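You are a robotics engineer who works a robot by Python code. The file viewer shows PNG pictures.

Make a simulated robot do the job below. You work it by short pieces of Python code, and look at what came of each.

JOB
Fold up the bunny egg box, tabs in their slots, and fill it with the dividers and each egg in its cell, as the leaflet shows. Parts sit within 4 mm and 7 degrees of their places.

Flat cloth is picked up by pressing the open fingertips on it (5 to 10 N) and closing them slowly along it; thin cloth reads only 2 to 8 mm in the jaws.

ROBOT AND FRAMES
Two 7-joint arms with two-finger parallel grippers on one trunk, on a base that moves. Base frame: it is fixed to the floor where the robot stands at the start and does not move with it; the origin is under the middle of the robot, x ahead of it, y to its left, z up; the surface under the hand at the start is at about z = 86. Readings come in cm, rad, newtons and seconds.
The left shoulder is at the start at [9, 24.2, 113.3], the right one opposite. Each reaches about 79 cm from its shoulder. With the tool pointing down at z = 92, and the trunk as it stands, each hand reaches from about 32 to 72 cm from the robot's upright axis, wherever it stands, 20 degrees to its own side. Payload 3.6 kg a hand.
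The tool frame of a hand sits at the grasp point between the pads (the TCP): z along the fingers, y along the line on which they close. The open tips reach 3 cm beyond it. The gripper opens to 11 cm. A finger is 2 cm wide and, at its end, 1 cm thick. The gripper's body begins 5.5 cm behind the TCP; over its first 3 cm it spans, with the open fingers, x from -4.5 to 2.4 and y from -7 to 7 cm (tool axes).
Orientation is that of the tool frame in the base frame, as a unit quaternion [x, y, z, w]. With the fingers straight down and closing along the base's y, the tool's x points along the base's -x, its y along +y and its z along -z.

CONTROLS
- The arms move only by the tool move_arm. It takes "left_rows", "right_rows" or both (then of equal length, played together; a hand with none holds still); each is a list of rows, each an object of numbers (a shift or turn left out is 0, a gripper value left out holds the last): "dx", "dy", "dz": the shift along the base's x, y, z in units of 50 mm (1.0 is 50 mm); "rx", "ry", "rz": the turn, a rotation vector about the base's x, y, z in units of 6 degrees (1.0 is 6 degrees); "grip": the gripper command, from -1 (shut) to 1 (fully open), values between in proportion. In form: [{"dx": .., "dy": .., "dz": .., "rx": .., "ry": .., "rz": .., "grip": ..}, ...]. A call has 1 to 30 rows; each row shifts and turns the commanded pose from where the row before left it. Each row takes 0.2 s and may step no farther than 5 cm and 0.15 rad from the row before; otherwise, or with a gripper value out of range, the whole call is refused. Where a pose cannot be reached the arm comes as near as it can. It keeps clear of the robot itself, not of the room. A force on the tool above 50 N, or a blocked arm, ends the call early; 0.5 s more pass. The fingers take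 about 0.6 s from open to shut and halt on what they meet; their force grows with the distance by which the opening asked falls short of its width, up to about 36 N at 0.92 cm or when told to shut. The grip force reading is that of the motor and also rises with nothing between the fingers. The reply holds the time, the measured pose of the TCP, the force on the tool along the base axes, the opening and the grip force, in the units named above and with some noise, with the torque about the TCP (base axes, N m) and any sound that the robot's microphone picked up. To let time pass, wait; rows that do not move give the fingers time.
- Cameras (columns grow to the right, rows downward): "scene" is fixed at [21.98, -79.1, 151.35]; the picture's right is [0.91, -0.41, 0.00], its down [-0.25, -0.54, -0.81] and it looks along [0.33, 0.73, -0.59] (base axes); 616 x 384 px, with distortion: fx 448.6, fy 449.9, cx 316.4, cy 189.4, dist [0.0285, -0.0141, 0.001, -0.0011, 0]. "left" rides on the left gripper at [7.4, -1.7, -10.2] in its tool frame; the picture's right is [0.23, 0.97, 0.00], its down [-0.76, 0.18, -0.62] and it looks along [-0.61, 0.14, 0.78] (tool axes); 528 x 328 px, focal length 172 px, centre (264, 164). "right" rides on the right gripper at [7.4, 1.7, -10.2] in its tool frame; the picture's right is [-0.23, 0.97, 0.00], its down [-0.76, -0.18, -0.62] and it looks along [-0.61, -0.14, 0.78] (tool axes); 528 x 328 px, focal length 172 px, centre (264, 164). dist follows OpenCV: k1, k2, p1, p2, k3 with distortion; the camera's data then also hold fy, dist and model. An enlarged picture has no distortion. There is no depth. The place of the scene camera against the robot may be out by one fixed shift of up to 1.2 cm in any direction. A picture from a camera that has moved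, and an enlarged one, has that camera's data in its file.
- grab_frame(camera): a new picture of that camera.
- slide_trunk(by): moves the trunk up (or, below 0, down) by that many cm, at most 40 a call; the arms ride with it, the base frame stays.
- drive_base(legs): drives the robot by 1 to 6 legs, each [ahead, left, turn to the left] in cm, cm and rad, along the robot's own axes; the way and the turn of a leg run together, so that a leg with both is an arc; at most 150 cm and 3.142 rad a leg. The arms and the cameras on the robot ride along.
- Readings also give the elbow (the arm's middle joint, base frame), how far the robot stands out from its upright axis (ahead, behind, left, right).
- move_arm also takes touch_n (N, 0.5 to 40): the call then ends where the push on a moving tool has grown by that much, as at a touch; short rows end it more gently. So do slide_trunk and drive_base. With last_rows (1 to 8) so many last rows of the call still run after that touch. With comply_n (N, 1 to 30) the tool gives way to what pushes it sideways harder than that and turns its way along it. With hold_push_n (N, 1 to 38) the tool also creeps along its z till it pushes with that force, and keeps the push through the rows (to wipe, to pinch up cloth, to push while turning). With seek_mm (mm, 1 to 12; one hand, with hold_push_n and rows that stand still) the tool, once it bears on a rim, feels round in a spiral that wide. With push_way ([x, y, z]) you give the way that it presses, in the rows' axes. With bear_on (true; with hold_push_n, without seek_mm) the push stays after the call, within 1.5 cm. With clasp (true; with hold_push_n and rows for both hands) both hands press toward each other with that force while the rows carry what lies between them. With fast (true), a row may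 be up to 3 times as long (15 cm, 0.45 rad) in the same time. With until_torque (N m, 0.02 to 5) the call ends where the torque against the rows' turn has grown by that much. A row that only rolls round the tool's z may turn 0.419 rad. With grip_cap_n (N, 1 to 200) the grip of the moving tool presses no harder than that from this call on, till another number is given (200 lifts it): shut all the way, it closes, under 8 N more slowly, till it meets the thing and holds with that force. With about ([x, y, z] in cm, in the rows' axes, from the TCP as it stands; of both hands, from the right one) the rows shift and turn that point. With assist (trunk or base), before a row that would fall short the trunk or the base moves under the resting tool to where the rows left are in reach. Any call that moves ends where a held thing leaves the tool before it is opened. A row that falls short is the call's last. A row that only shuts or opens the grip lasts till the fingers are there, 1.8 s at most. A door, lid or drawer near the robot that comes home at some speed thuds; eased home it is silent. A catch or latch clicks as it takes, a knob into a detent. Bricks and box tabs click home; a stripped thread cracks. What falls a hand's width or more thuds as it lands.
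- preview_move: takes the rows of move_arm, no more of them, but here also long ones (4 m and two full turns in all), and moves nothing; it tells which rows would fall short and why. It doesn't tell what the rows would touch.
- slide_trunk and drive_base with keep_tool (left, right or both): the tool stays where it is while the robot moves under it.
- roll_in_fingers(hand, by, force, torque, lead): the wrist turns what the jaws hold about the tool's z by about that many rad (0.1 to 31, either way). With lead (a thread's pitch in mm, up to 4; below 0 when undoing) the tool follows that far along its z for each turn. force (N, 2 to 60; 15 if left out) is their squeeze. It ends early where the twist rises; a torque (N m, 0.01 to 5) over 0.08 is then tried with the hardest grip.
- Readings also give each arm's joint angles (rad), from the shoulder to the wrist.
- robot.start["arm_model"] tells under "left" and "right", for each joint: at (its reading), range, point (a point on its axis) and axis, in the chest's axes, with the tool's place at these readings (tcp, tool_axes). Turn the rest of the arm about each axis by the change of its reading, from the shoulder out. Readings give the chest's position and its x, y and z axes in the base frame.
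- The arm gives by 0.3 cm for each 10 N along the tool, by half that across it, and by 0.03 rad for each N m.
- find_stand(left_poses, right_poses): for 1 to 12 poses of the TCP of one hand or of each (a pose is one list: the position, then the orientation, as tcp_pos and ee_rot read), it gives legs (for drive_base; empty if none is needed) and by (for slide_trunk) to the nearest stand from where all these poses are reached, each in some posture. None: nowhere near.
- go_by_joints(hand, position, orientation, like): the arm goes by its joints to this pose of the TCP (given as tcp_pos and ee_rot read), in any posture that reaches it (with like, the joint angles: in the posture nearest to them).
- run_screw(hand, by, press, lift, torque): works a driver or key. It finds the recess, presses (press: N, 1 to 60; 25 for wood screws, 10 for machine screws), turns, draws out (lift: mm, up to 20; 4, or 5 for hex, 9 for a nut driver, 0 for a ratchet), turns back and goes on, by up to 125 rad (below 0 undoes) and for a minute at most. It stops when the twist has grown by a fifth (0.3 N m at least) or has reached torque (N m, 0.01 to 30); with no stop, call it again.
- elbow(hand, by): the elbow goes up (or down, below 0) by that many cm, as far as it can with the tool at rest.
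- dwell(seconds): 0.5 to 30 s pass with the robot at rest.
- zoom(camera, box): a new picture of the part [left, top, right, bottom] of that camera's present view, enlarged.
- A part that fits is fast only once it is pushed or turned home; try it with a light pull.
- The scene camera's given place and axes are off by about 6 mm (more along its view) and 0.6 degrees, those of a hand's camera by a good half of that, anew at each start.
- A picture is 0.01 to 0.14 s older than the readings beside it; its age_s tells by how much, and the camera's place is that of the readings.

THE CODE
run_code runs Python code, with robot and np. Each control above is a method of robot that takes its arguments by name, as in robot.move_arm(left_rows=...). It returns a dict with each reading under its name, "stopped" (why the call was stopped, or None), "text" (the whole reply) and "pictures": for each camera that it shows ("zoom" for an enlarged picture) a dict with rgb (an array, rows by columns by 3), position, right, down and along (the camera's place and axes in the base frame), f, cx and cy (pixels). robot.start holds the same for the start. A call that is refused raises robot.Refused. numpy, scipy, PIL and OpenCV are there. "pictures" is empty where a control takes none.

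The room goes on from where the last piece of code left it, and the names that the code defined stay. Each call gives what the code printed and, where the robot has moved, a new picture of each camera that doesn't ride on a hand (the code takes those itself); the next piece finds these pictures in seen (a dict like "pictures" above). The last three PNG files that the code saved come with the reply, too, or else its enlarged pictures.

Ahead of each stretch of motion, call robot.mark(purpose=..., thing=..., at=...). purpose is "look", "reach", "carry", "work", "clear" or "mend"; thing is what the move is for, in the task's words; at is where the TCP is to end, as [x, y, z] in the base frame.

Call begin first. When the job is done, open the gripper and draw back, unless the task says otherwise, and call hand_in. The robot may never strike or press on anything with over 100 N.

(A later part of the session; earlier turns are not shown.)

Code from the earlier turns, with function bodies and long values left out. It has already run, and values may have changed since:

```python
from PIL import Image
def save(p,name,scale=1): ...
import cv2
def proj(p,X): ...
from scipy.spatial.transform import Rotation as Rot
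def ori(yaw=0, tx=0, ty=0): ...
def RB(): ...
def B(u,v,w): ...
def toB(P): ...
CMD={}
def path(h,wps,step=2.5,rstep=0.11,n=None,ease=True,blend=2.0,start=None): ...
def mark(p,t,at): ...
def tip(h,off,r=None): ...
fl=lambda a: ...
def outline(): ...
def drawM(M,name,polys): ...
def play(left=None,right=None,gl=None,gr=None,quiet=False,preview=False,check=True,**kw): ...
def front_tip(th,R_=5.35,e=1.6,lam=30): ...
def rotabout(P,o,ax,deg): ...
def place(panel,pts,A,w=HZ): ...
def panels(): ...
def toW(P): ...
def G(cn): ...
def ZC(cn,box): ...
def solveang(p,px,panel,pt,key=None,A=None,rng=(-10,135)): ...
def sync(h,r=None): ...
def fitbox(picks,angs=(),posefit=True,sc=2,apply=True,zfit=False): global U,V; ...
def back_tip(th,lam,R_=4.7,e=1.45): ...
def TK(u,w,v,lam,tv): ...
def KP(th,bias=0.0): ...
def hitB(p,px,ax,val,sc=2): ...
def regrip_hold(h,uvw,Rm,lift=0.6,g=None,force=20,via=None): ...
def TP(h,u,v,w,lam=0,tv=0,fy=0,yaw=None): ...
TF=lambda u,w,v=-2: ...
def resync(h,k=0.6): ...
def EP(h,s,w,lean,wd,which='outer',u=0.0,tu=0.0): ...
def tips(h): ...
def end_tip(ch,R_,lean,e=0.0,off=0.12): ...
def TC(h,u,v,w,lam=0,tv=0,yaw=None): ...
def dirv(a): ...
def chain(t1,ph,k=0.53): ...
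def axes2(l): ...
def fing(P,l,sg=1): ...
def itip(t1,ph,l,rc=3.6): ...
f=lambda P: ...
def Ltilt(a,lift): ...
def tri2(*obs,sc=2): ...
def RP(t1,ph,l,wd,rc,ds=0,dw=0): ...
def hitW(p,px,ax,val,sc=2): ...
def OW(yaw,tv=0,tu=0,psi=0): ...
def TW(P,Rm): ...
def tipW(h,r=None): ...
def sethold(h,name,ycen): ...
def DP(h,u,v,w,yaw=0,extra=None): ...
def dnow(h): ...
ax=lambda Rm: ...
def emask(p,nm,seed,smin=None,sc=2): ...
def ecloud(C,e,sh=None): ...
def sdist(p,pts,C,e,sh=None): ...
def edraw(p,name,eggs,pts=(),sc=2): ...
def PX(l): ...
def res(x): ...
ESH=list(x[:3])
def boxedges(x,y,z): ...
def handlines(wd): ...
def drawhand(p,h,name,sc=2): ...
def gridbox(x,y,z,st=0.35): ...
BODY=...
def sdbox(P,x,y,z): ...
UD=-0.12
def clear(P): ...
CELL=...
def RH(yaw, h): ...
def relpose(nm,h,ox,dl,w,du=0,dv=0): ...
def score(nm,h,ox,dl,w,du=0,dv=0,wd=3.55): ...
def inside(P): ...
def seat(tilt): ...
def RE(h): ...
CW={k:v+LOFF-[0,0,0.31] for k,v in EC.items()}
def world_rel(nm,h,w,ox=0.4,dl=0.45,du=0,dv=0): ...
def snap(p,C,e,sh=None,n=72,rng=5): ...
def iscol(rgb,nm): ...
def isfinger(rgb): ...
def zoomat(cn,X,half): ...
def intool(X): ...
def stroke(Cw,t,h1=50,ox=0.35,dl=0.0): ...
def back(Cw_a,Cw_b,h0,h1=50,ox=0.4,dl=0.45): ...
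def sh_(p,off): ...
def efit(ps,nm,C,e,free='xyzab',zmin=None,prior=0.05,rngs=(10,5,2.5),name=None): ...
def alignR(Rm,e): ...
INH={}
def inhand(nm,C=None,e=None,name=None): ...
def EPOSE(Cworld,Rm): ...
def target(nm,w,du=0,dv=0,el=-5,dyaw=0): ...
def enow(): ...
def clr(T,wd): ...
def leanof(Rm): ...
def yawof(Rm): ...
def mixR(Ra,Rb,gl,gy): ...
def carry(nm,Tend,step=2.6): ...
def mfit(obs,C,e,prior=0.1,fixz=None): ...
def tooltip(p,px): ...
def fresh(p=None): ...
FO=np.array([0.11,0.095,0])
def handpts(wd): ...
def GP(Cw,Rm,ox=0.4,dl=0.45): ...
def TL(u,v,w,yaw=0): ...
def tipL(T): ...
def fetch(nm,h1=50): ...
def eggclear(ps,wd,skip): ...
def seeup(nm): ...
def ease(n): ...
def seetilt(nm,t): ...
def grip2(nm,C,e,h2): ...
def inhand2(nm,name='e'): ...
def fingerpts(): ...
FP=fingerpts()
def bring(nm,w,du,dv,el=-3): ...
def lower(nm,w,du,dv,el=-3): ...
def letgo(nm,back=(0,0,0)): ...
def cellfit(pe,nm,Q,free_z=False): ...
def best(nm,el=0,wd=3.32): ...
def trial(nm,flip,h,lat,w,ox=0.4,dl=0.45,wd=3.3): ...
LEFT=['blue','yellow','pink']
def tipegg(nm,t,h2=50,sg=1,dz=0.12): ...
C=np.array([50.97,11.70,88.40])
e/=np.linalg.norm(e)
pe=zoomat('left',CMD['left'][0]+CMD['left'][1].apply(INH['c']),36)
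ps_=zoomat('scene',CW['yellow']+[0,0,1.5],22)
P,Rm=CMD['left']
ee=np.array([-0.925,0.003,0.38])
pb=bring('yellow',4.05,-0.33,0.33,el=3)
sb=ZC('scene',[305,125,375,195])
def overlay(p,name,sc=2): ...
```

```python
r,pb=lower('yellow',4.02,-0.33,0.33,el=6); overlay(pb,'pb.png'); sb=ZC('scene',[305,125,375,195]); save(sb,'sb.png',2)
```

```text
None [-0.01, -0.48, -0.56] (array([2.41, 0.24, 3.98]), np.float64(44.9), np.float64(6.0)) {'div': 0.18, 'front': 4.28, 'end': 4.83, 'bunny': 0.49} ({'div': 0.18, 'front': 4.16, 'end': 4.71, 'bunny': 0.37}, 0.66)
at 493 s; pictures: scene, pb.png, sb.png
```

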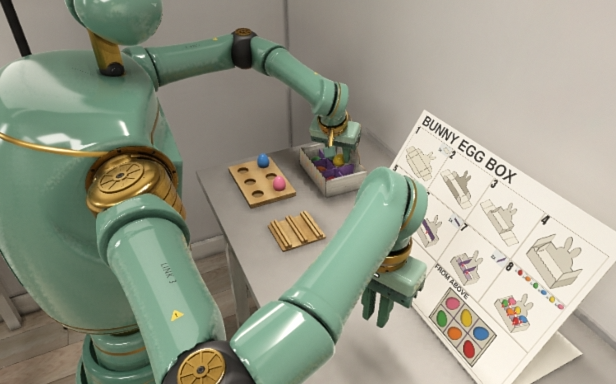

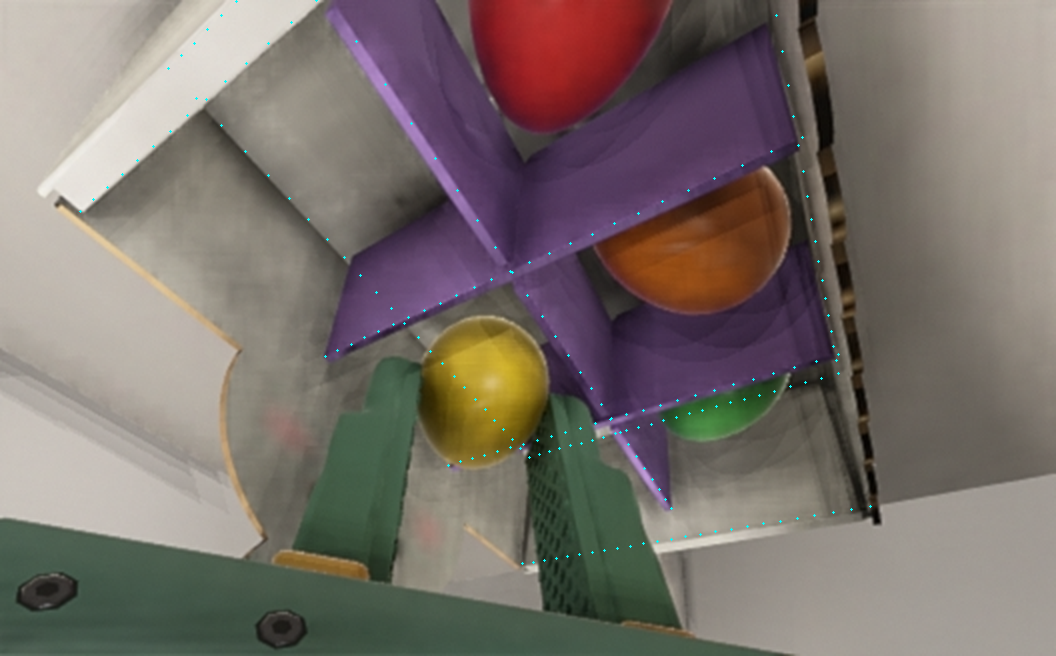

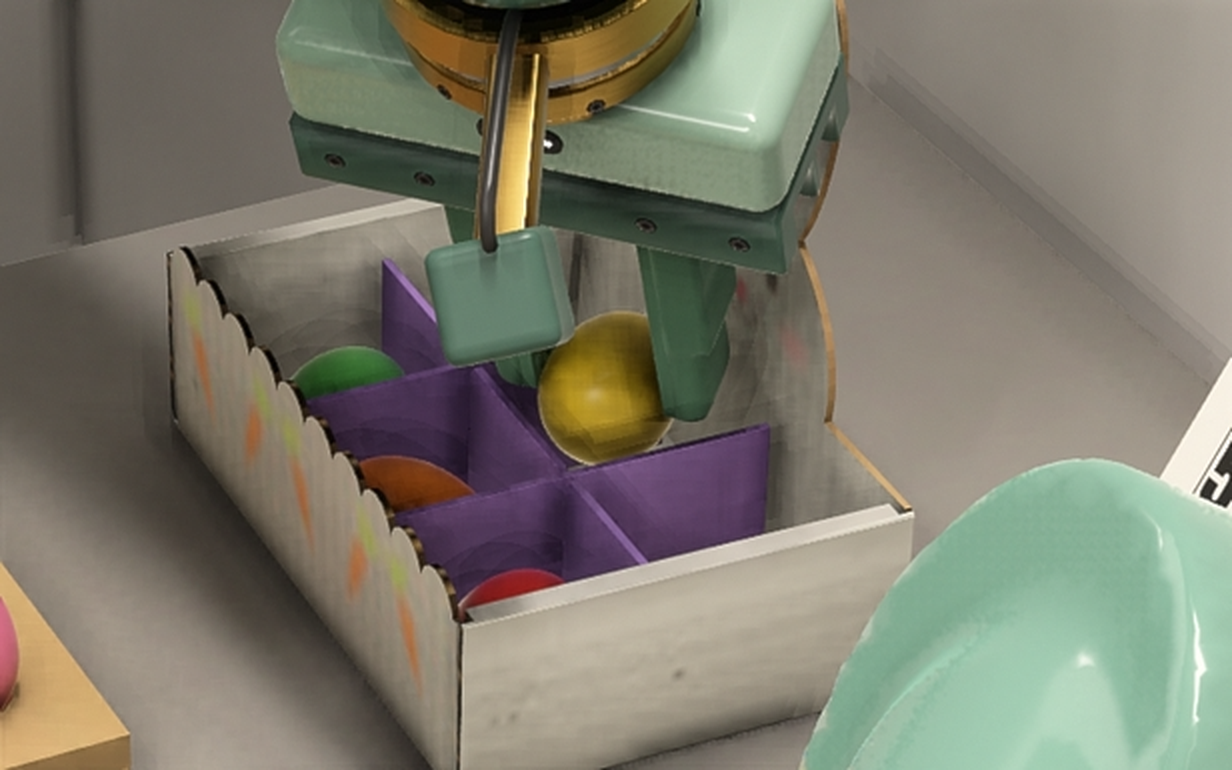

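```python
pb,pe,sb=letgo('yellow',back=(-0.25,0,0)); LEFT.remove('yellow'); overlay(pb,'pb.png')
```

```text
3.24 []
egg [2.92 0.64 1.75] 29.2 6.0 [85]
at 495 s; pictures: scene, e0.png, sb.png, pb.png
```

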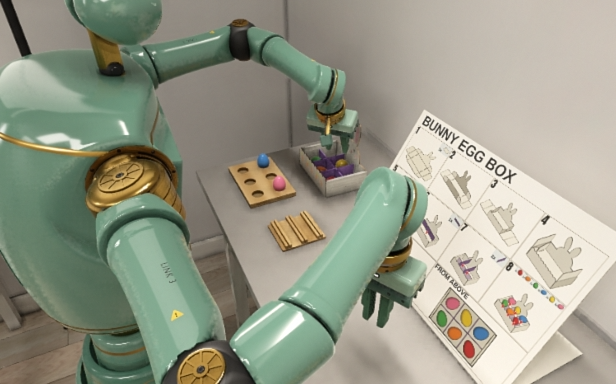

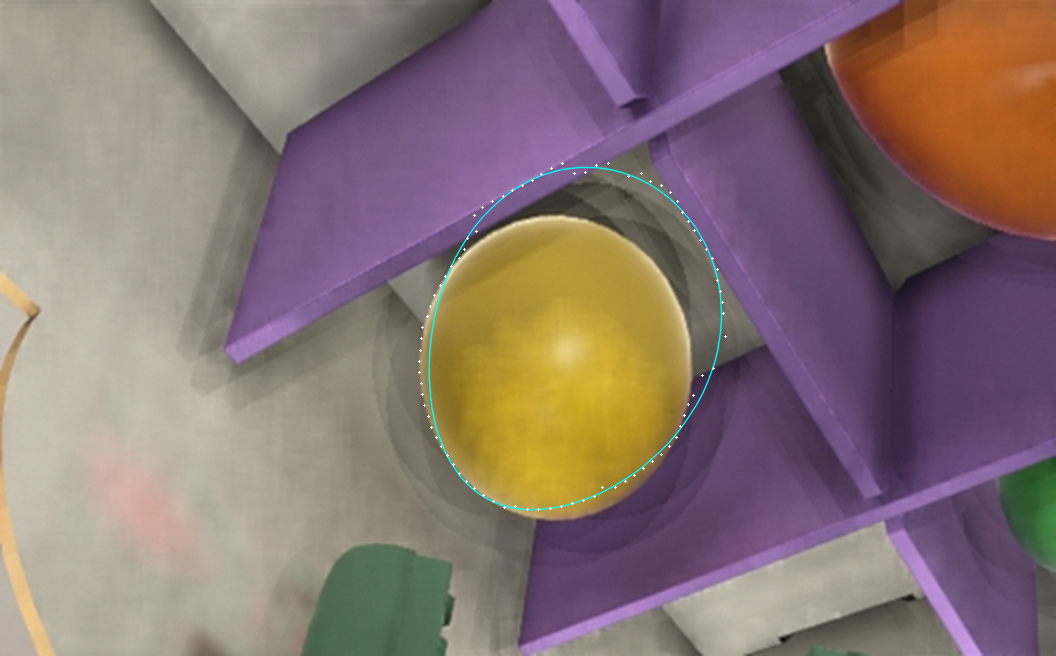

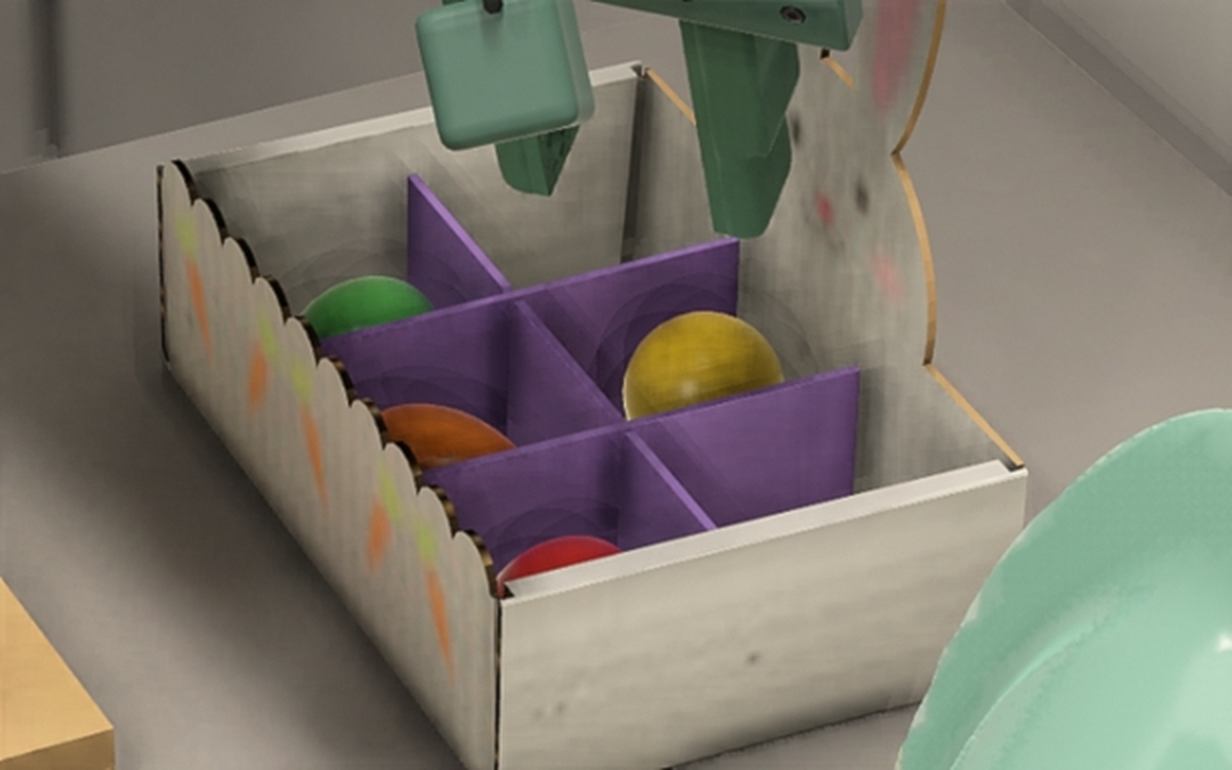

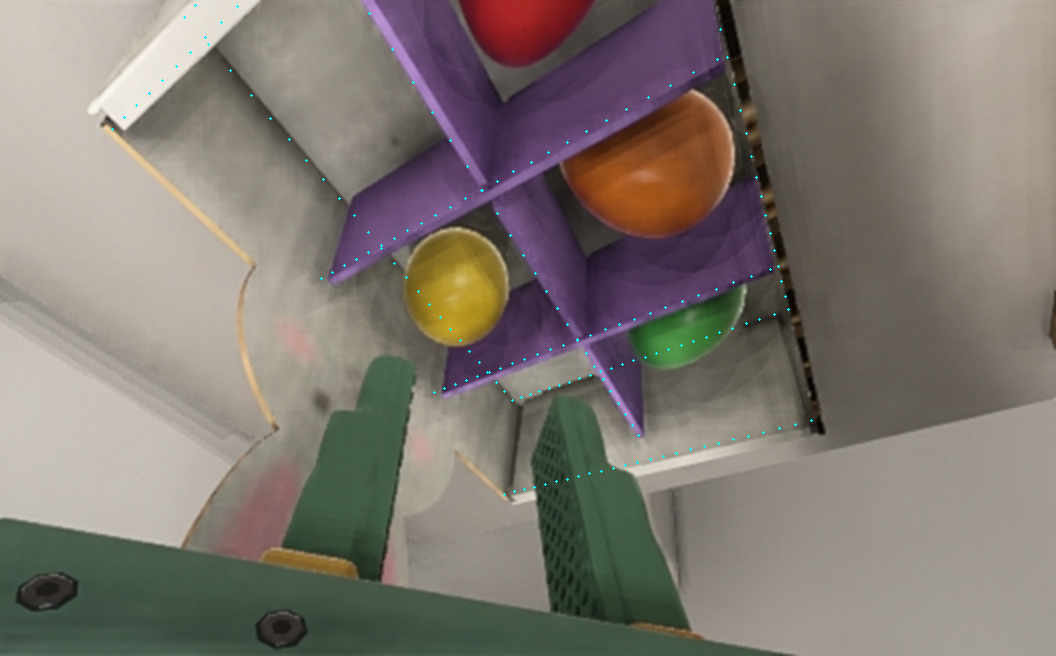

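```python
Q=[(555,215),(615,232),(668,285),(692,360),(678,435),(630,492),(555,520),(490,500),(440,445),(420,365),(440,285),(490,232)]
Qs=[(623,390),(640,345),(675,316),(705,311),(745,322),(772,352),(781,378),(627,415)]
for fz in (False,True): cellfit(pe,'yellow',Q,fz)
u,v,yaw=CELL['yellow']
for el0 in (-0.5,0,0.5):
    C,e,err=mfit([(pe,Q),(sb,Qs)],B(u,v,1.76),RB().apply(np.r_[dirv(yaw),el0]),0.02); eb=RB().inv().apply(e)
    print(toB(C).round(2),'yaw',np.degrees(np.arctan2(eb[1],eb[0])).round(1),'el',np.degrees(np.arcsin(eb[2])).round(1),err)
pe2=zoomat('left',B(u,v,1.75),36); sb2=ZC('scene',[305,135,365,195])
edraw(pe2,'e0.png',[(C,e)]); edraw(sb2,'sb.png',[(C,e)])
```

```text
yellow [3.24 0.94 1.76] yaw 52.9 el -24.0 0.021
yellow [3.23 0.93 1.77] yaw 53.2 el -24.5 0.022
[3.47 1.14 1.49] yaw 51.7 el -15.6 0.097
[3.47 1.14 1.49] yaw 51.7 el -15.5 0.097
[3.48 1.14 1.48] yaw 49.9 el -15.7 0.103
at 495 s; pictures: e0.png, sb.png
```

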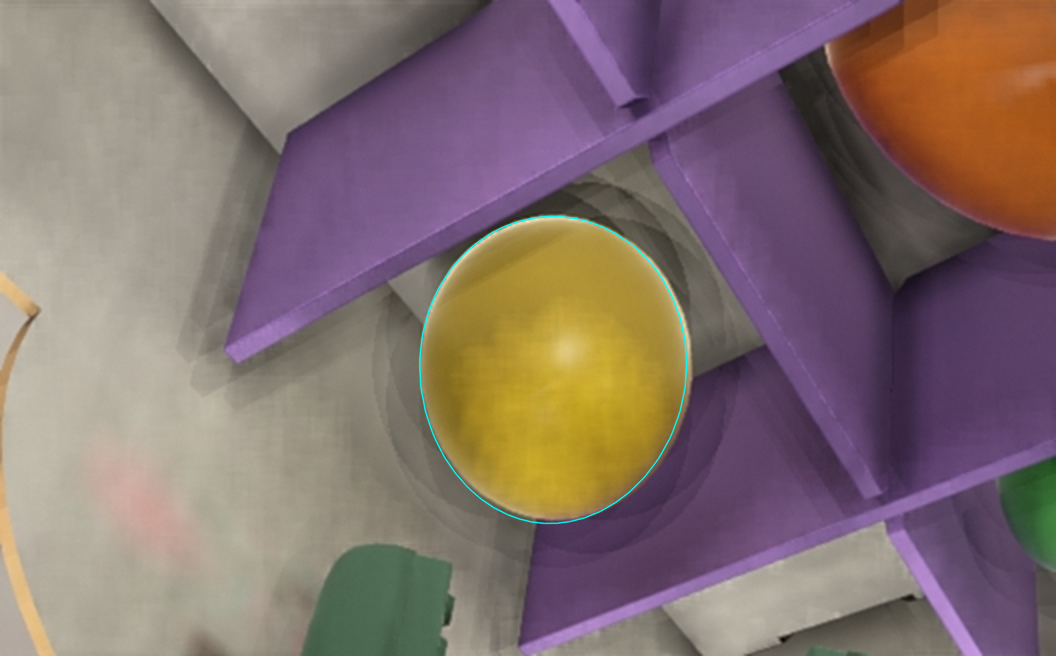

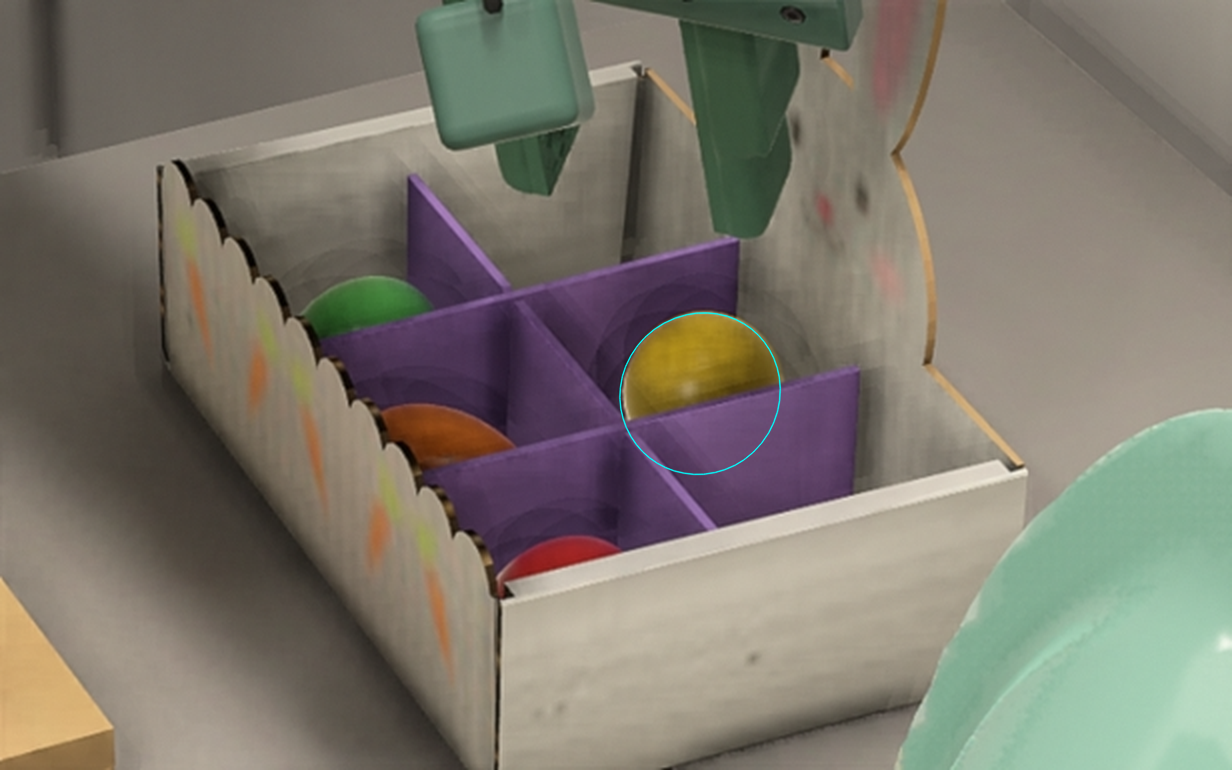

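```python
PO={}
for k in ('red','orange','green'):
    u,v,_=CELL[k]; PO[k]=zoomat('left',B(u,v,1.75),44); save(PO[k],k+'.png',2)
print(toB(pe2['position']).round(2))
# resting pitch of the fitted ovoid for a centroid COM and for a mid-length COM
R_,L_,k_=ESH; print(ESH); th=np.linspace(0,np.pi,2001); t=np.cos(th); rr=R_*np.sin(th)*(1-k_*t); x=t*L_/2
xc=np.trapezoid(x*rr**2,x)/np.trapezoid(rr**2,x); print('centroid',xc)
for c in (xc,0):
    print([(el,round(-((x-c)*np.sin(np.radians(el))-rr*np.cos(np.radians(el))).min(),3)) for el in range(-30,16,5)])
```

```text
[-5.61 -9.23 16.68]
[np.float64(1.5846135524914537), np.float64(4.239229162954742), np.float64(0.15567666377572154)]
centroid -0.131353136088052
[(-30, np.float64(1.697)), (-25, np.float64(1.651)), (-20, np.float64(1.618)), (-15, np.float64(1.597)), (-10, np.float64(1.588)), (-5, np.float64(1.591)), (0, np.float64(1.603)), (5, np.float64(1.623)), (10, np.float64(1.648)), (15, np.float64(1.676))]
[(-30, np.float64(1.632)), (-25, np.float64(1.596)), (-20, np.float64(1.573)), (-15, np.float64(1.563)), (-10, np.float64(1.566)), (-5, np.float64(1.58)), (0, np.float64(1.603)), (5, np.float64(1.634)), (10, np.float64(1.67)), (15, np.float64(1.71))]
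at 495 s; pictures: red.png, orange.png, green.png
```

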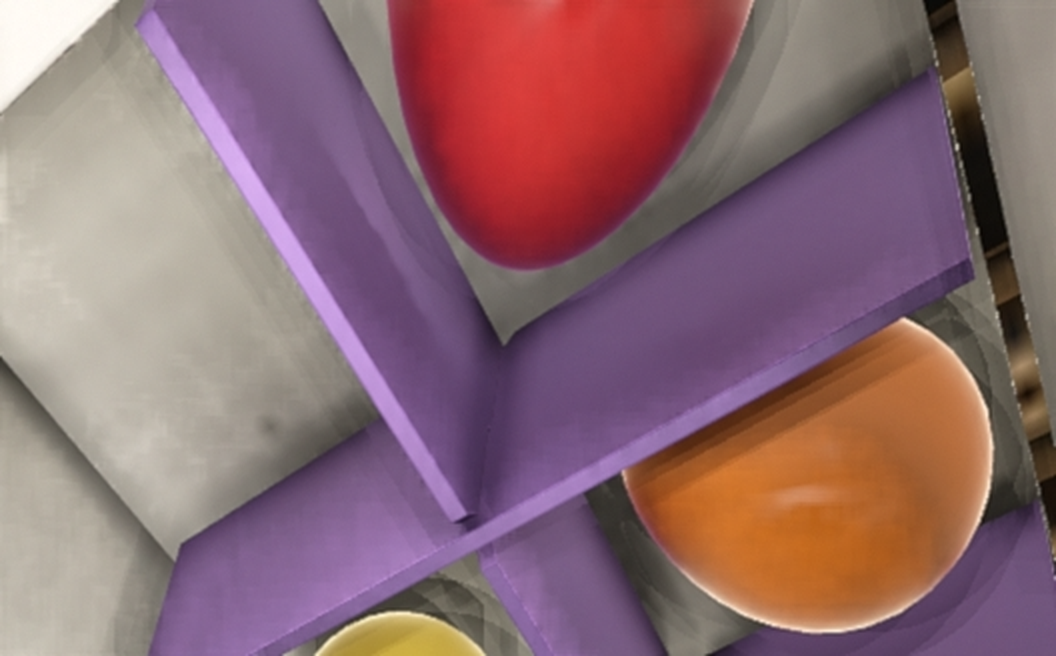

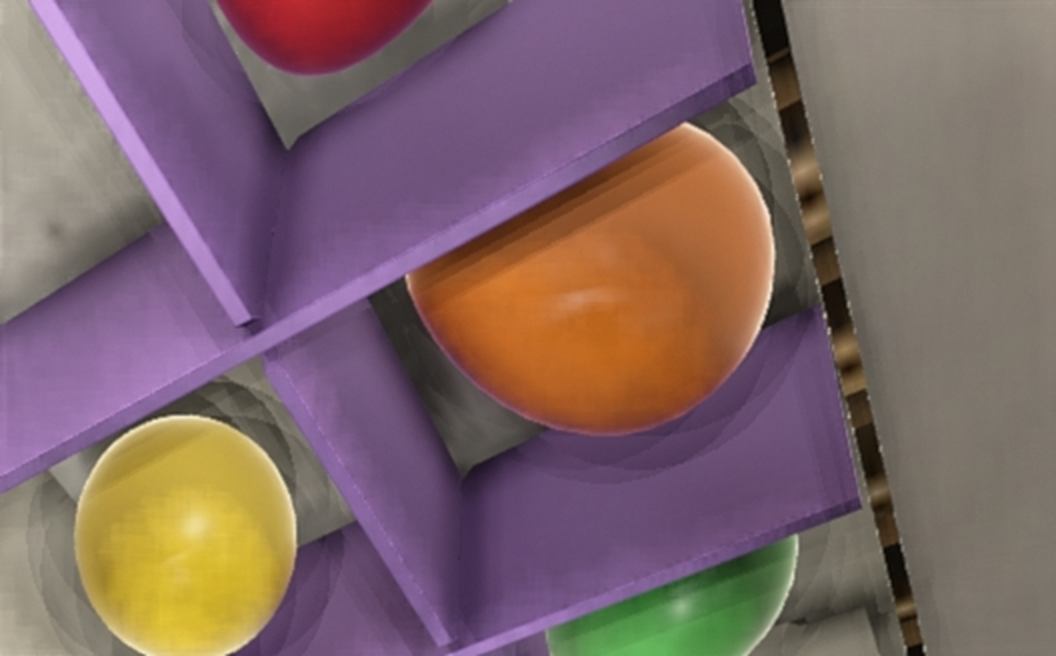

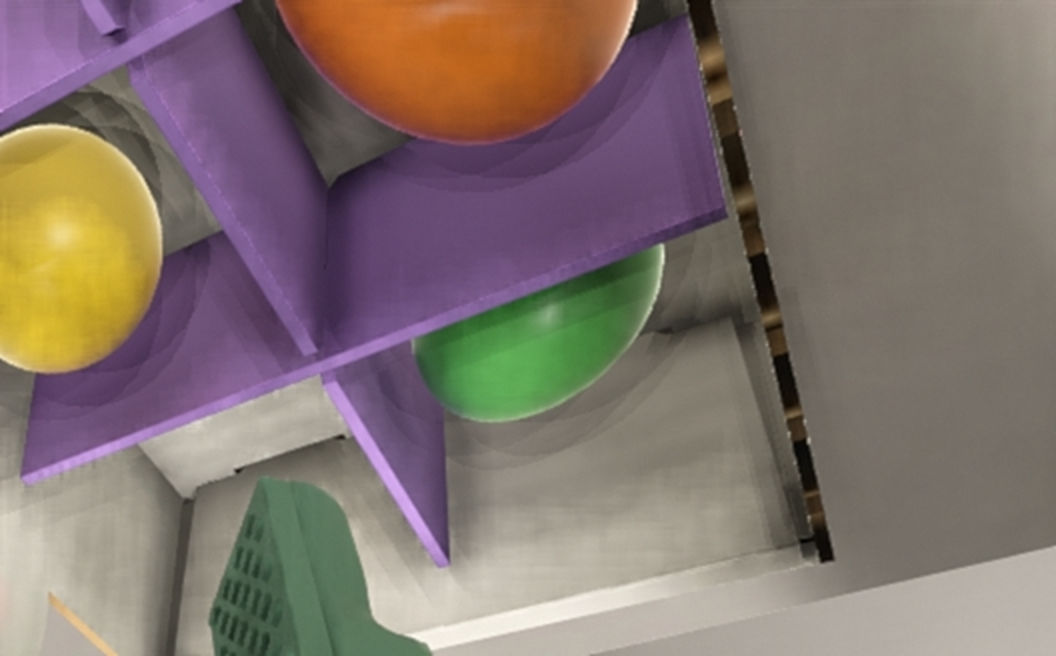

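```python
cellfit(PO['red'],'red',[(388,5),(398,90),(425,185),(475,252),(525,269),(590,250),(660,190),(720,90),(752,5)])
cellfit(PO['orange'],'orange',[(407,278),(440,342),(510,402),(610,436),(690,413),(752,342),(775,255),(750,175),(688,123)])
cellfit(PO['green'],'green',[(413,343),(425,385),(460,413),(500,422),(560,405),(620,355),(655,298),(664,248)])
```

```text
red [-2.71 -5.23  1.76] yaw 45.8 el -6.7 0.027
orange [-3.12 -0.24  1.76] yaw -46.5 el -4.1 0.065
green [-2.51  4.8   1.76] yaw 47.1 el -1.4 0.033
at 495 s; pictures: none, as the robot has not moved
```

```python
pb=ZC('left',[170,20,400,163]); overlay(pb,'pb.png'); overlay(sb2,'sb.png')
```

```text
at 495 s; pictures: pb.png, sb.png
```

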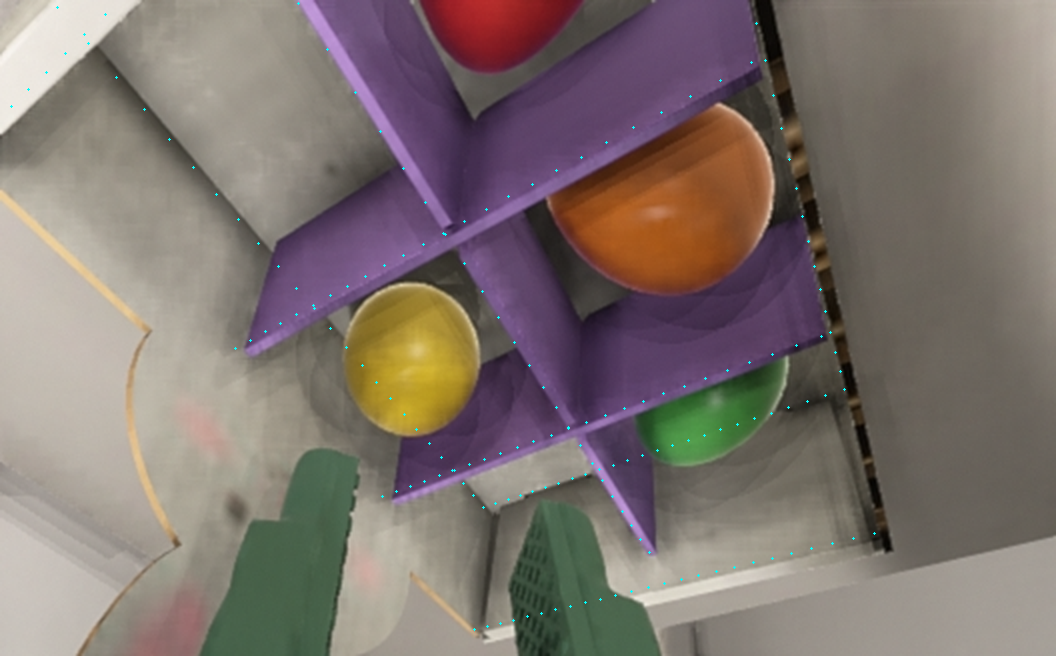

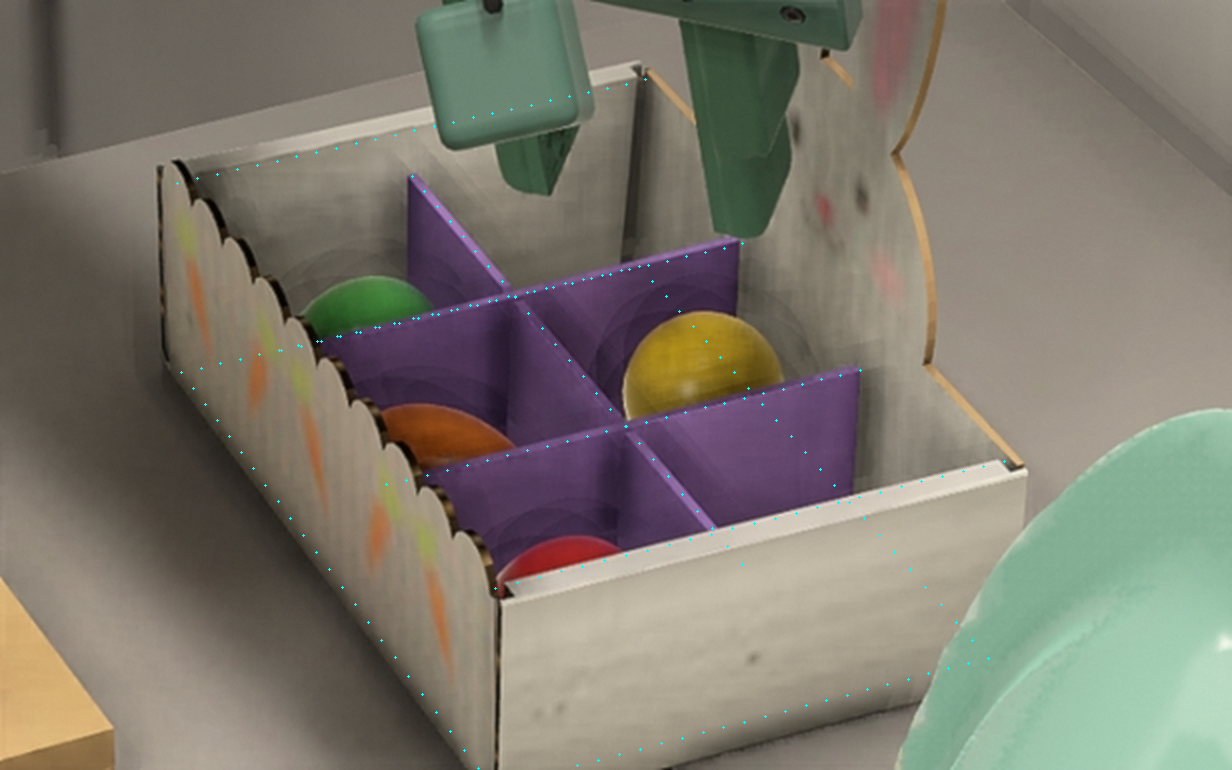

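```python
for z in np.unique(FP[:,2].round(2))[::-1][:30:2]:
    m=np.abs(FP[:,2]-z)<0.02; print(z,FP[m,0].min().round(2),FP[m,0].max().round(2),FP[m,1].min().round(2),FP[m,1].max().round(2))
print(BODY.min(0),BODY.max(0))
for nm in ('yellow','pink','blue','green','orange'):
  u,v,yaw=CELL[nm]
  for h in (0,-10,-22):
    out=[]
    for wd in (2.0,2.3,2.6):
        dl=np.sqrt(1.6**2-(wd/2+0.1)**2); bestc=(-9,)
        for ox in np.arange(-0.7,0.71,0.1):
          for dy in (-10,0,10):
            Rm=RB()*RH(yaw+dy,h); Cw=B(u,v,1.76)-0.31*RB().apply(np.r_[dirv(yaw),0]); T=GP(Cw,Rm,ox,dl); c,b=clr(T,wd)
            if min(c.values())>bestc[0]: bestc=(min(c.values()),round(ox,1),dy,b)
        out.append((wd,round(dl,2),bestc))
    print(nm,h,out)
```

```text
3.08 -1.03 0.97 0.0 1.07
2.59 -1.03 0.97 0.0 1.07
2.04 -1.03 0.97 0.0 1.07
1.44 -1.03 0.97 0.0 1.07
0.84 -1.03 0.97 0.0 1.07
0.24 -1.03 0.97 0.0 1.5
-0.56 -1.03 0.97 0.0 1.5
-1.36 -1.03 0.97 0.0 1.3
-2.16 -1.03 0.97 0.0 1.3
-2.96 -1.03 0.97 0.0 1.3
-3.76 -1.03 0.97 0.0 1.3
-4.56 -1.03 0.97 0.0 1.3
-5.36 -1.03 0.97 0.0 1.3
[ -4.5   -5.65 -16.  ] [10.3   5.65 -5.5 ]
yellow 0 [(2.0, np.float64(1.16), (0.21, np.float64(0.4), -10, -0.48)), (2.3, np.float64(1.0), (0.1, np.float64(0.2), 0, -0.32)), (2.6, np.float64(0.77), (-0.01, np.float64(0.2), 0, -0.32))]
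yellow -10 [(2.0, np.float64(1.16), (0.28, np.float64(0.5), 10, -0.49)), (2.3, np.float64(1.0), (0.14, np.float64(0.5), 10, -0.5)), (2.6, np.float64(0.77), (0.01, np.float64(0.4), 10, -0.48))]
yellow -22 [(2.0, np.float64(1.16), (0.14, np.float64(0.7), 10, -0.47)), (2.3, np.float64(1.0), (0.04, np.float64(0.7), 10, -0.43)), (2.6, np.float64(0.77), (-0.04, np.float64(0.7), 10, -0.48))]
pink 0 [(2.0, np.float64(1.16), (0.4, np.float64(0.3), 0, -0.37)), (2.3, np.float64(1.0), (0.3, np.float64(0.3), 0, -0.37)), (2.6, np.float64(0.77), (0.13, np.float64(0.3), -10, -0.47))]
pink -10 [(2.0, np.float64(1.16), (0.32, np.float64(0.6), -10, -0.3)), (2.3, np.float64(1.0), (0.18, np.float64(0.5), -10, 0.05)), (2.6, np.float64(0.77), (0.05, np.float64(0.6), 0, -0.08))]
pink -22 [(2.0, np.float64(1.16), (-0.06, np.float64(0.7), -10, 2.1)), (2.3, np.float64(1.0), (-0.09, np.float64(0.7), -10, 2.02)), (2.6, np.float64(0.77), (-0.17, np.float64(0.7), -10, 1.91))]
blue 0 [(2.0, np.float64(1.16), (0.25, np.float64(0.1), 0, -0.5)), (2.3, np.float64(1.0), (0.15, np.float64(0.4), 10, -0.48)), (2.6, np.float64(0.77), (0.05, np.float64(0.4), 10, -0.48))]
blue -10 [(2.0, np.float64(1.16), (0.35, np.float64(0.6), 0, -0.49)), (2.3, np.float64(1.0), (0.22, np.float64(0.6), 0, -0.46)), (2.6, np.float64(0.77), (0.09, np.float64(0.6), 0, -0.49))]
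blue -22 [(2.0, np.float64(1.16), (0.14, np.float64(0.7), -10, -0.47)), (2.3, np.float64(1.0), (0.04, np.float64(0.7), -10, -0.43)), (2.6, np.float64(0.77), (-0.04, np.float64(0.7), -10, -0.48))]
green 0 [(2.0, np.float64(1.16), (0.3, np.float64(0.4), -10, 2.64)), (2.3, np.float64(1.0), (0.18, np.float64(0.4), -10, 2.64)), (2.6, np.float64(0.77), (0.05, np.float64(0.4), -10, 2.64))]
green -10 [(2.0, np.float64(1.16), (0.2, np.float64(0.7), -10, 3.8)), (2.3, np.float64(1.0), (0.09, np.float64(0.7), -10, 3.78)), (2.6, np.float64(0.77), (-0.04, np.float64(0.6), -10, 3.83))]
green -22 [(2.0, np.float64(1.16), (-0.04, np.float64(0.7), -10, 4.66)), (2.3, np.float64(1.0), (-0.06, np.float64(0.7), 0, 4.51)), (2.6, np.float64(0.77), (-0.08, np.float64(0.4), 10, 4.06))]
orange 0 [(2.0, np.float64(1.16), (0.21, np.float64(0.4), 10, 2.64)), (2.3, np.float64(1.0), (0.08, np.float64(0.4), 0, 2.21)), (2.6, np.float64(0.77), (-0.01, np.float64(0.2), 0, 2.35))]
orange -10 [(2.0, np.float64(1.16), (0.15, np.float64(0.7), 10, 3.82)), (2.3, np.float64(1.0), (0.01, np.float64(0.6), 0, 3.26)), (2.6, np.float64(0.77), (-0.07, np.float64(0.4), 0, 3.37))]
orange -22 [(2.0, np.float64(1.16), (-0.04, np.float64(0.7), 10, 4.66)), (2.3, np.float64(1.0), (-0.07, np.float64(0.6), -10, 4.01)), (2.6, np.float64(0.77), (-0.08, np.float64(0.5), -10, 4.02))]
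at 495 s; pictures: none, as the robot has not moved
```

```python
def support(C,e,n):
    R_,L_,k=ESH; th=np.linspace(0,np.pi,721); t=np.cos(th); rr=R_*np.sin(th)*(1-k*t); x=t*L_/2
    a=n@e; l=n-a*e; s=np.linalg.norm(l); i=np.argmax(x*a+rr*s); return C+x[i]*e+rr[i]*l/max(s,1e-9)
def evec(yaw,el): return np.r_[dirv(yaw)*np.cos(np.radians(el)),np.sin(np.radians(el))]
def onfloor(uv,e):
    C=np.r_[uv[:2],0.]; C[2]=0.16-support(C,e,np.array([0,0,-1.]))[2]; return C
def stroke(C,e,Rb,dpitch,lat,dyaw=0,hyaw=0,n=8):
    """box frame. egg pitches nose-up by dpitch deg, rolls to its left by lat cm; gives the moves of the finger's end face"""
    C=C.copy(); e=e.copy(); nn=-Rb.apply([0,0,1]); q=support(C,e,nn); X=q.copy(); Rq=Rb; out=[]; sub=6; off=[np.zeros(3)]
    for i in range(n*sub):
        d=np.r_[e[:2]/np.linalg.norm(e[:2]),0]; w=(np.radians(dpitch)*np.cross(d,[0,0,1])-lat/1.6*d+[0,0,np.radians(dyaw)])/(n*sub)
        pf=support(C,e,np.array([0,0,-1.])); nn=-Rq.apply([0,0,1]); q=support(C,e,nn); dR=Rot.from_rotvec(w); dH=Rot.from_euler('z',hyaw/(n*sub),degrees=True)
        q2=pf+dR.apply(q-pf); X=q2+dH.apply(X-q); Rq=dH*Rq; C=pf+dR.apply(C-pf); e=dR.apply(e); C=onfloor(C,e)
        if (i+1)%sub==0: out.append((X.copy(),Rq,C.copy(),e.copy())); off.append(Rq.inv().apply(support(C,e,-Rq.apply([0,0,1]))-X))
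    return out,np.array(off)
def TB(X,Rb,c=(0,0)):  # hand pose with the point c of the end face at X (box frame)
    Rm=RB()*Rb; return (B(*X)-Rm.apply(FO+[c[0],c[1],2.94]),Rm)
def ye(e): return round(np.degrees(np.arctan2(e[1],e[0])),1),round(np.degrees(np.arcsin(e[2])),1)
ey=evec(52,-22); Cy=onfloor(np.array([3.35,0.85]),ey); print(Cy)
for yaw,tv,tu in ((0,8,-16),(0,8,-20),(0,12,-22),(10,8,-22),(-10,8,-22)):
    Rb=ori(yaw,tv,tu); q=support(Cy,ey,-Rb.apply([0,0,1])); pf=support(Cy,ey,np.array([0,0,-1.]))
    out,off=stroke(Cy,ey,Rb,26,-0.05); c=-off[-1][:2]/2
    print((yaw,tv,tu),'q',q.round(2),'line',np.degrees(np.arctan2(np.linalg.norm((q-pf)[:2]),(q-pf)[2])).round(0),'end',out[-1][2].round(2),ye(out[-1][3]),'move',(out[-1][0]-q).round(2),'slide',off[-1].round(2))
    print('   ',clr(TB(q,Rb,c),0.1),clr(TB(out[-1][0],Rb,c),0.1))
```

```text
[3.35       0.85       1.74041522]
(0, 8, -16) q [2.61 0.67 3.43] line 17.0 end [2.95 0.25 1.79] (np.float64(52.3), np.float64(4.0)) move [-0.8  -1.2  -0.19] slide [-0.51  0.77 -0.01]
    ({'div': 0.23, 'front': 6.33, 'end': 4.96, 'bunny': 1.38}, 0.5) ({'div': 0.86, 'front': 5.51, 'end': 6.12, 'bunny': 2.19}, 1.27)
(0, 8, -20) q [2.51 0.67 3.4 ] line 18.0 end [2.95 0.25 1.79] (np.float64(52.3), np.float64(4.0)) move [-0.79 -1.18 -0.22] slide [-0.48  0.73 -0.01]
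    ({'div': 0.22, 'front': 5.91, 'end': 4.96, 'bunny': 1.51}, 1.28) ({'div': 0.65, 'front': 5.09, 'end': 6.1, 'bunny': 2.3}, 2.05)
(0, 12, -22) q [2.47 0.78 3.36] line 19.0 end [2.95 0.25 1.79] (np.float64(52.3), np.float64(4.0)) move [-0.78 -1.17 -0.19] slide [-0.47  0.75 -0.01]
    ({'div': 0.06, 'front': 5.69, 'end': 4.61, 'bunny': 1.52}, 1.63) ({'div': 0.58, 'front': 4.9, 'end': 5.71, 'bunny': 2.3}, 2.33)
(10, 8, -22) q [2.46 0.66 3.38] line 19.0 end [2.95 0.25 1.79] (np.float64(52.3), np.float64(4.0)) move [-0.79 -1.18 -0.24] slide [-0.58  0.61 -0.01]
    ({'div': 0.19, 'front': 5.47, 'end': 4.91, 'bunny': 1.51}, 1.59) ({'div': 0.38, 'front': 4.65, 'end': 6.04, 'bunny': 2.3}, 2.49)
(-10, 8, -22) q [2.46 0.66 3.38] line 19.0 end [2.95 0.25 1.79] (np.float64(52.3), np.float64(4.0)) move [-0.79 -1.18 -0.24] slide [-0.34  0.78 -0.01]
    ({'div': 0.08, 'front': 5.47, 'end': 4.83, 'bunny': 1.42}, 1.45) ({'div': 0.37, 'front': 4.65, 'end': 5.96, 'bunny': 2.2}, 2.24)
at 495 s; pictures: none, as the robot has not moved
```

```python
Rb=ori(0,6,-17); q=support(Cy,ey,-Rb.apply([0,0,1])); c=(0.25,-0.3)
T1=TB(q+[-0.1,-0.15,1.3],Rb,c); T0=TB(q+[-0.3,-0.2,2.8],ori(12,1,-17),c)
ps=path('left',[T0,T1],step=0.9,rstep=0.13,blend=1.0)
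print(len(ps),[ (min(clr(p,w_)[0].values()),clr(p,w_)[1]) for p,w_ in zip(ps,[3.2,2.8,2.0,1.0]+[0.1]*30)])
mark('mend','yellow egg (rolled off its place on landing)',T1[0])
r=play(left=ps,gl=-1,quiet=True); print(r['stopped'],r['left_width'],r['left_contact_force'])
pb=ZC('left',[150,20,400,175]); fresh(pb); overlay(pb,'pb.png')
pe=zoomat('left',B(*Cy),36); edraw(pe,'e0.png',[(B(*Cy),RB().apply(ey))])
sb=ZC('scene',[305,135,365,195]); edraw(sb,'sb.png',[(B(*Cy),RB().apply(ey))])
print(toB(CMD['left'][0])-toB(T1[0]))
```

```text
10 [(1.28, 2.22), (1.35, 2.19), (1.52, 2.16), (1.69, 2.14), (1.79, 2.14), (1.7, 2.16), (1.65, 1.68), (1.54, 1.25), (1.08, 0.98), (0.78, 0.82)]
None 0.0 [-0.3, 0.6, -0.4]
[0.01433149 0.05083929 0.01128382]
at 498 s; pictures: scene, pb.png, e0.png, sb.png
```

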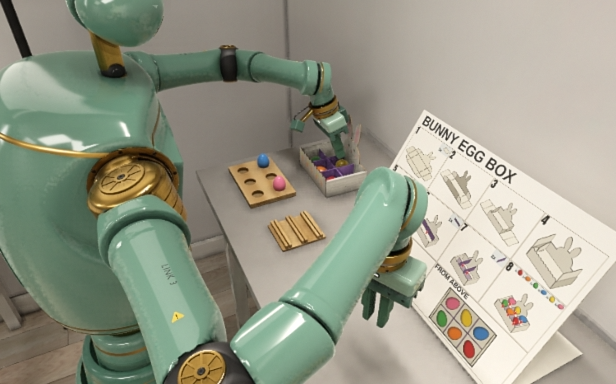

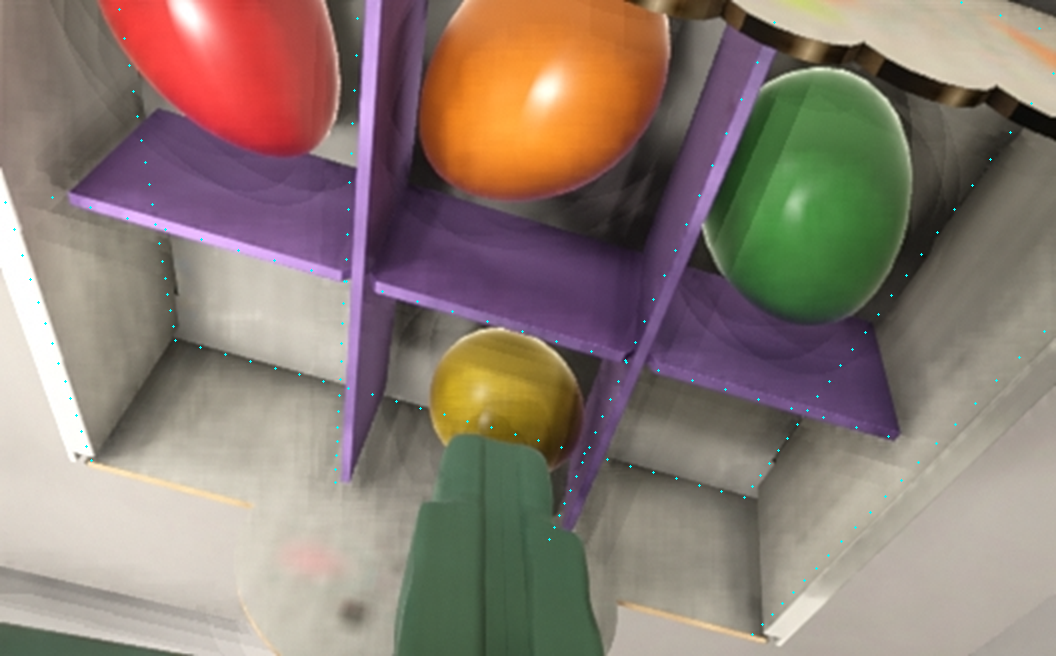

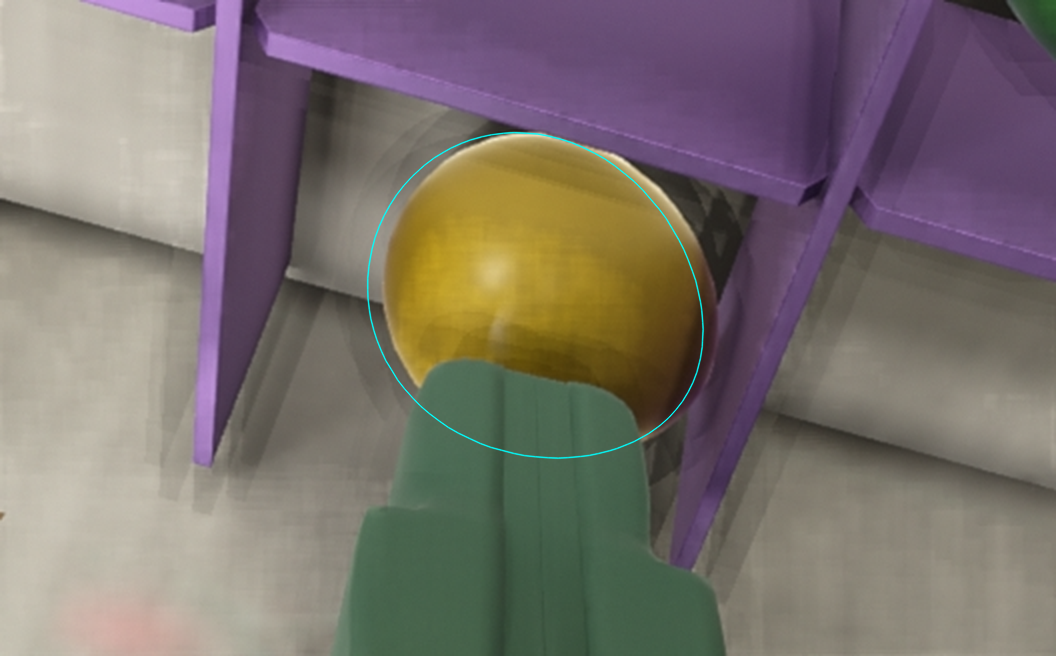

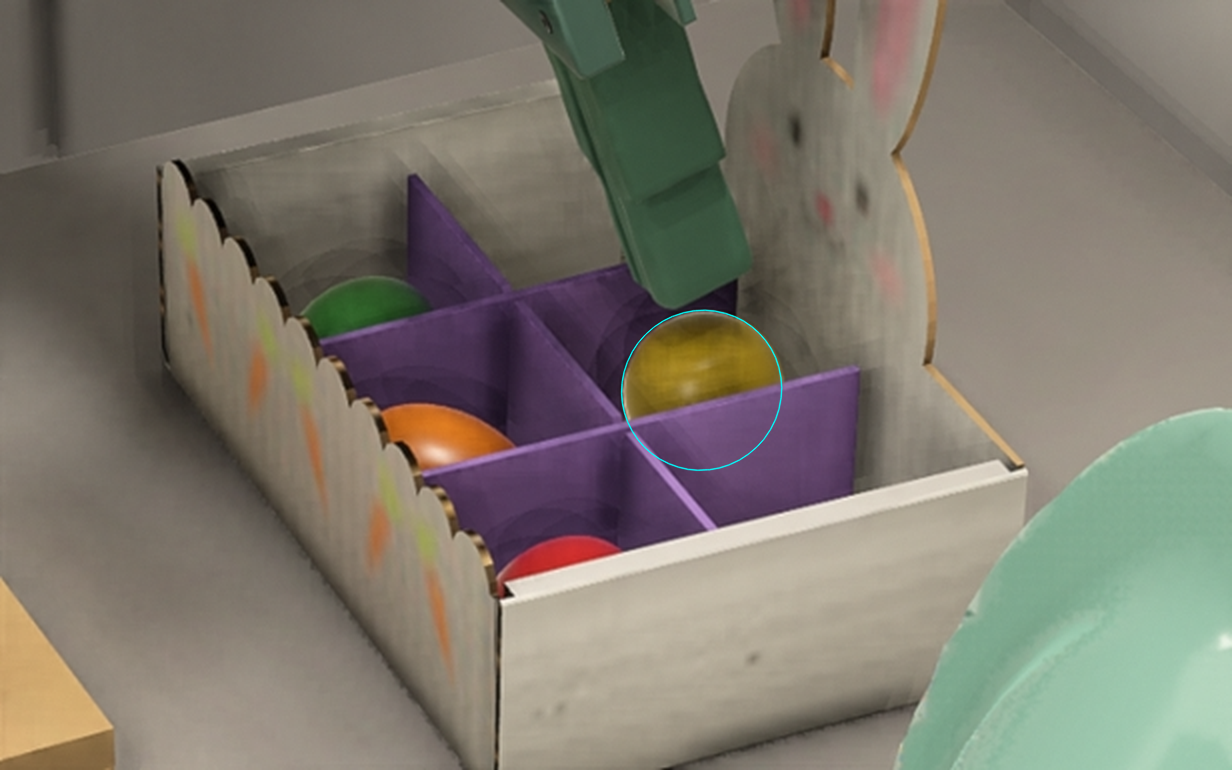

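```python
Q2=[(420,383),(393,330),(384,275),(402,210),(445,160),(495,137),(630,163),(685,220),(712,285),(716,320),(690,395),(650,438)]
C,e,err=mfit([(pe2,Q),(pe,Q2)],B(*Cy),RB().apply(ey),0.02); print(toB(C).round(2),ye(RB().inv().apply(e)),err)
C,e,err=mfit([(pe2,Q),(pe,Q2)],B(*Cy),RB().apply(ey),0.02,fixz=85.97+1.75); print(toB(C).round(2),ye(RB().inv().apply(e)),err)
C,e,err=mfit([(pe,Q2)],B(*Cy),RB().apply(ey),0.02,fixz=85.97+1.75); print(toB(C).round(2),ye(RB().inv().apply(e)),err)
for nm_,px,w_ in (('R short tip',(203,465),3.77),('L short tip',(683,568),3.77)): print(nm_,hitB(pe,px,2,w_).round(2))
for nm_,px,w_ in (('long R end',(70,200),3.77),('long L end',(897,435),3.77),('corner R',(174,340),0.16),('corner L',(759,497),0.16),('R short front',(372,5),3.77),('L short front',(764,52),3.77)): print(nm_,hitB(pb,px,2,w_).round(2))
cellfit(pb,'green',[(830,68),(870,85),(902,130),(912,190),(895,260),(855,312),(815,324),(765,308),(725,270),(704,228),(762,90),(790,74)])
cellfit(pb,'orange',[(461,5),(432,55),(420,115),(437,165),(480,195),(520,200),(580,182),(635,135),(666,75),(668,25)])
cellfit(pb,'red',[(102,5),(130,55),(180,110),(240,148),(285,157),(322,143),(340,100),(337,50),(327,5)])
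```

```text
[3.32 1.   1.66] (np.float64(50.0), np.float64(-23.5)) 0.047
[3.27 0.98 1.74] (np.float64(50.1), np.float64(-22.9)) 0.051
[3.26 1.   1.75] (np.float64(48.2), np.float64(-25.7)) 0.035
R short tip [ 4.93 -2.33  3.77]
L short tip [4.55 2.95 3.77]
long R end [-0.15 -7.39  3.77]
long L end [-0.19  7.83  3.77]
corner R [ 5.3  -7.89  0.16]
corner L [5.16 8.23 0.16]
R short front [-4.11 -2.42  3.77]
L short front [-4.89  2.63  3.77]
green [-2.5   4.88  1.76] yaw 48.7 el -3.4 0.065
orange [-3.13 -0.17  1.76] yaw -42.5 el -2.3 0.054
red [-2.72 -5.17  1.76] yaw 43.9 el -2.5 0.023
at 498 s; pictures: none, as the robot has not moved
```

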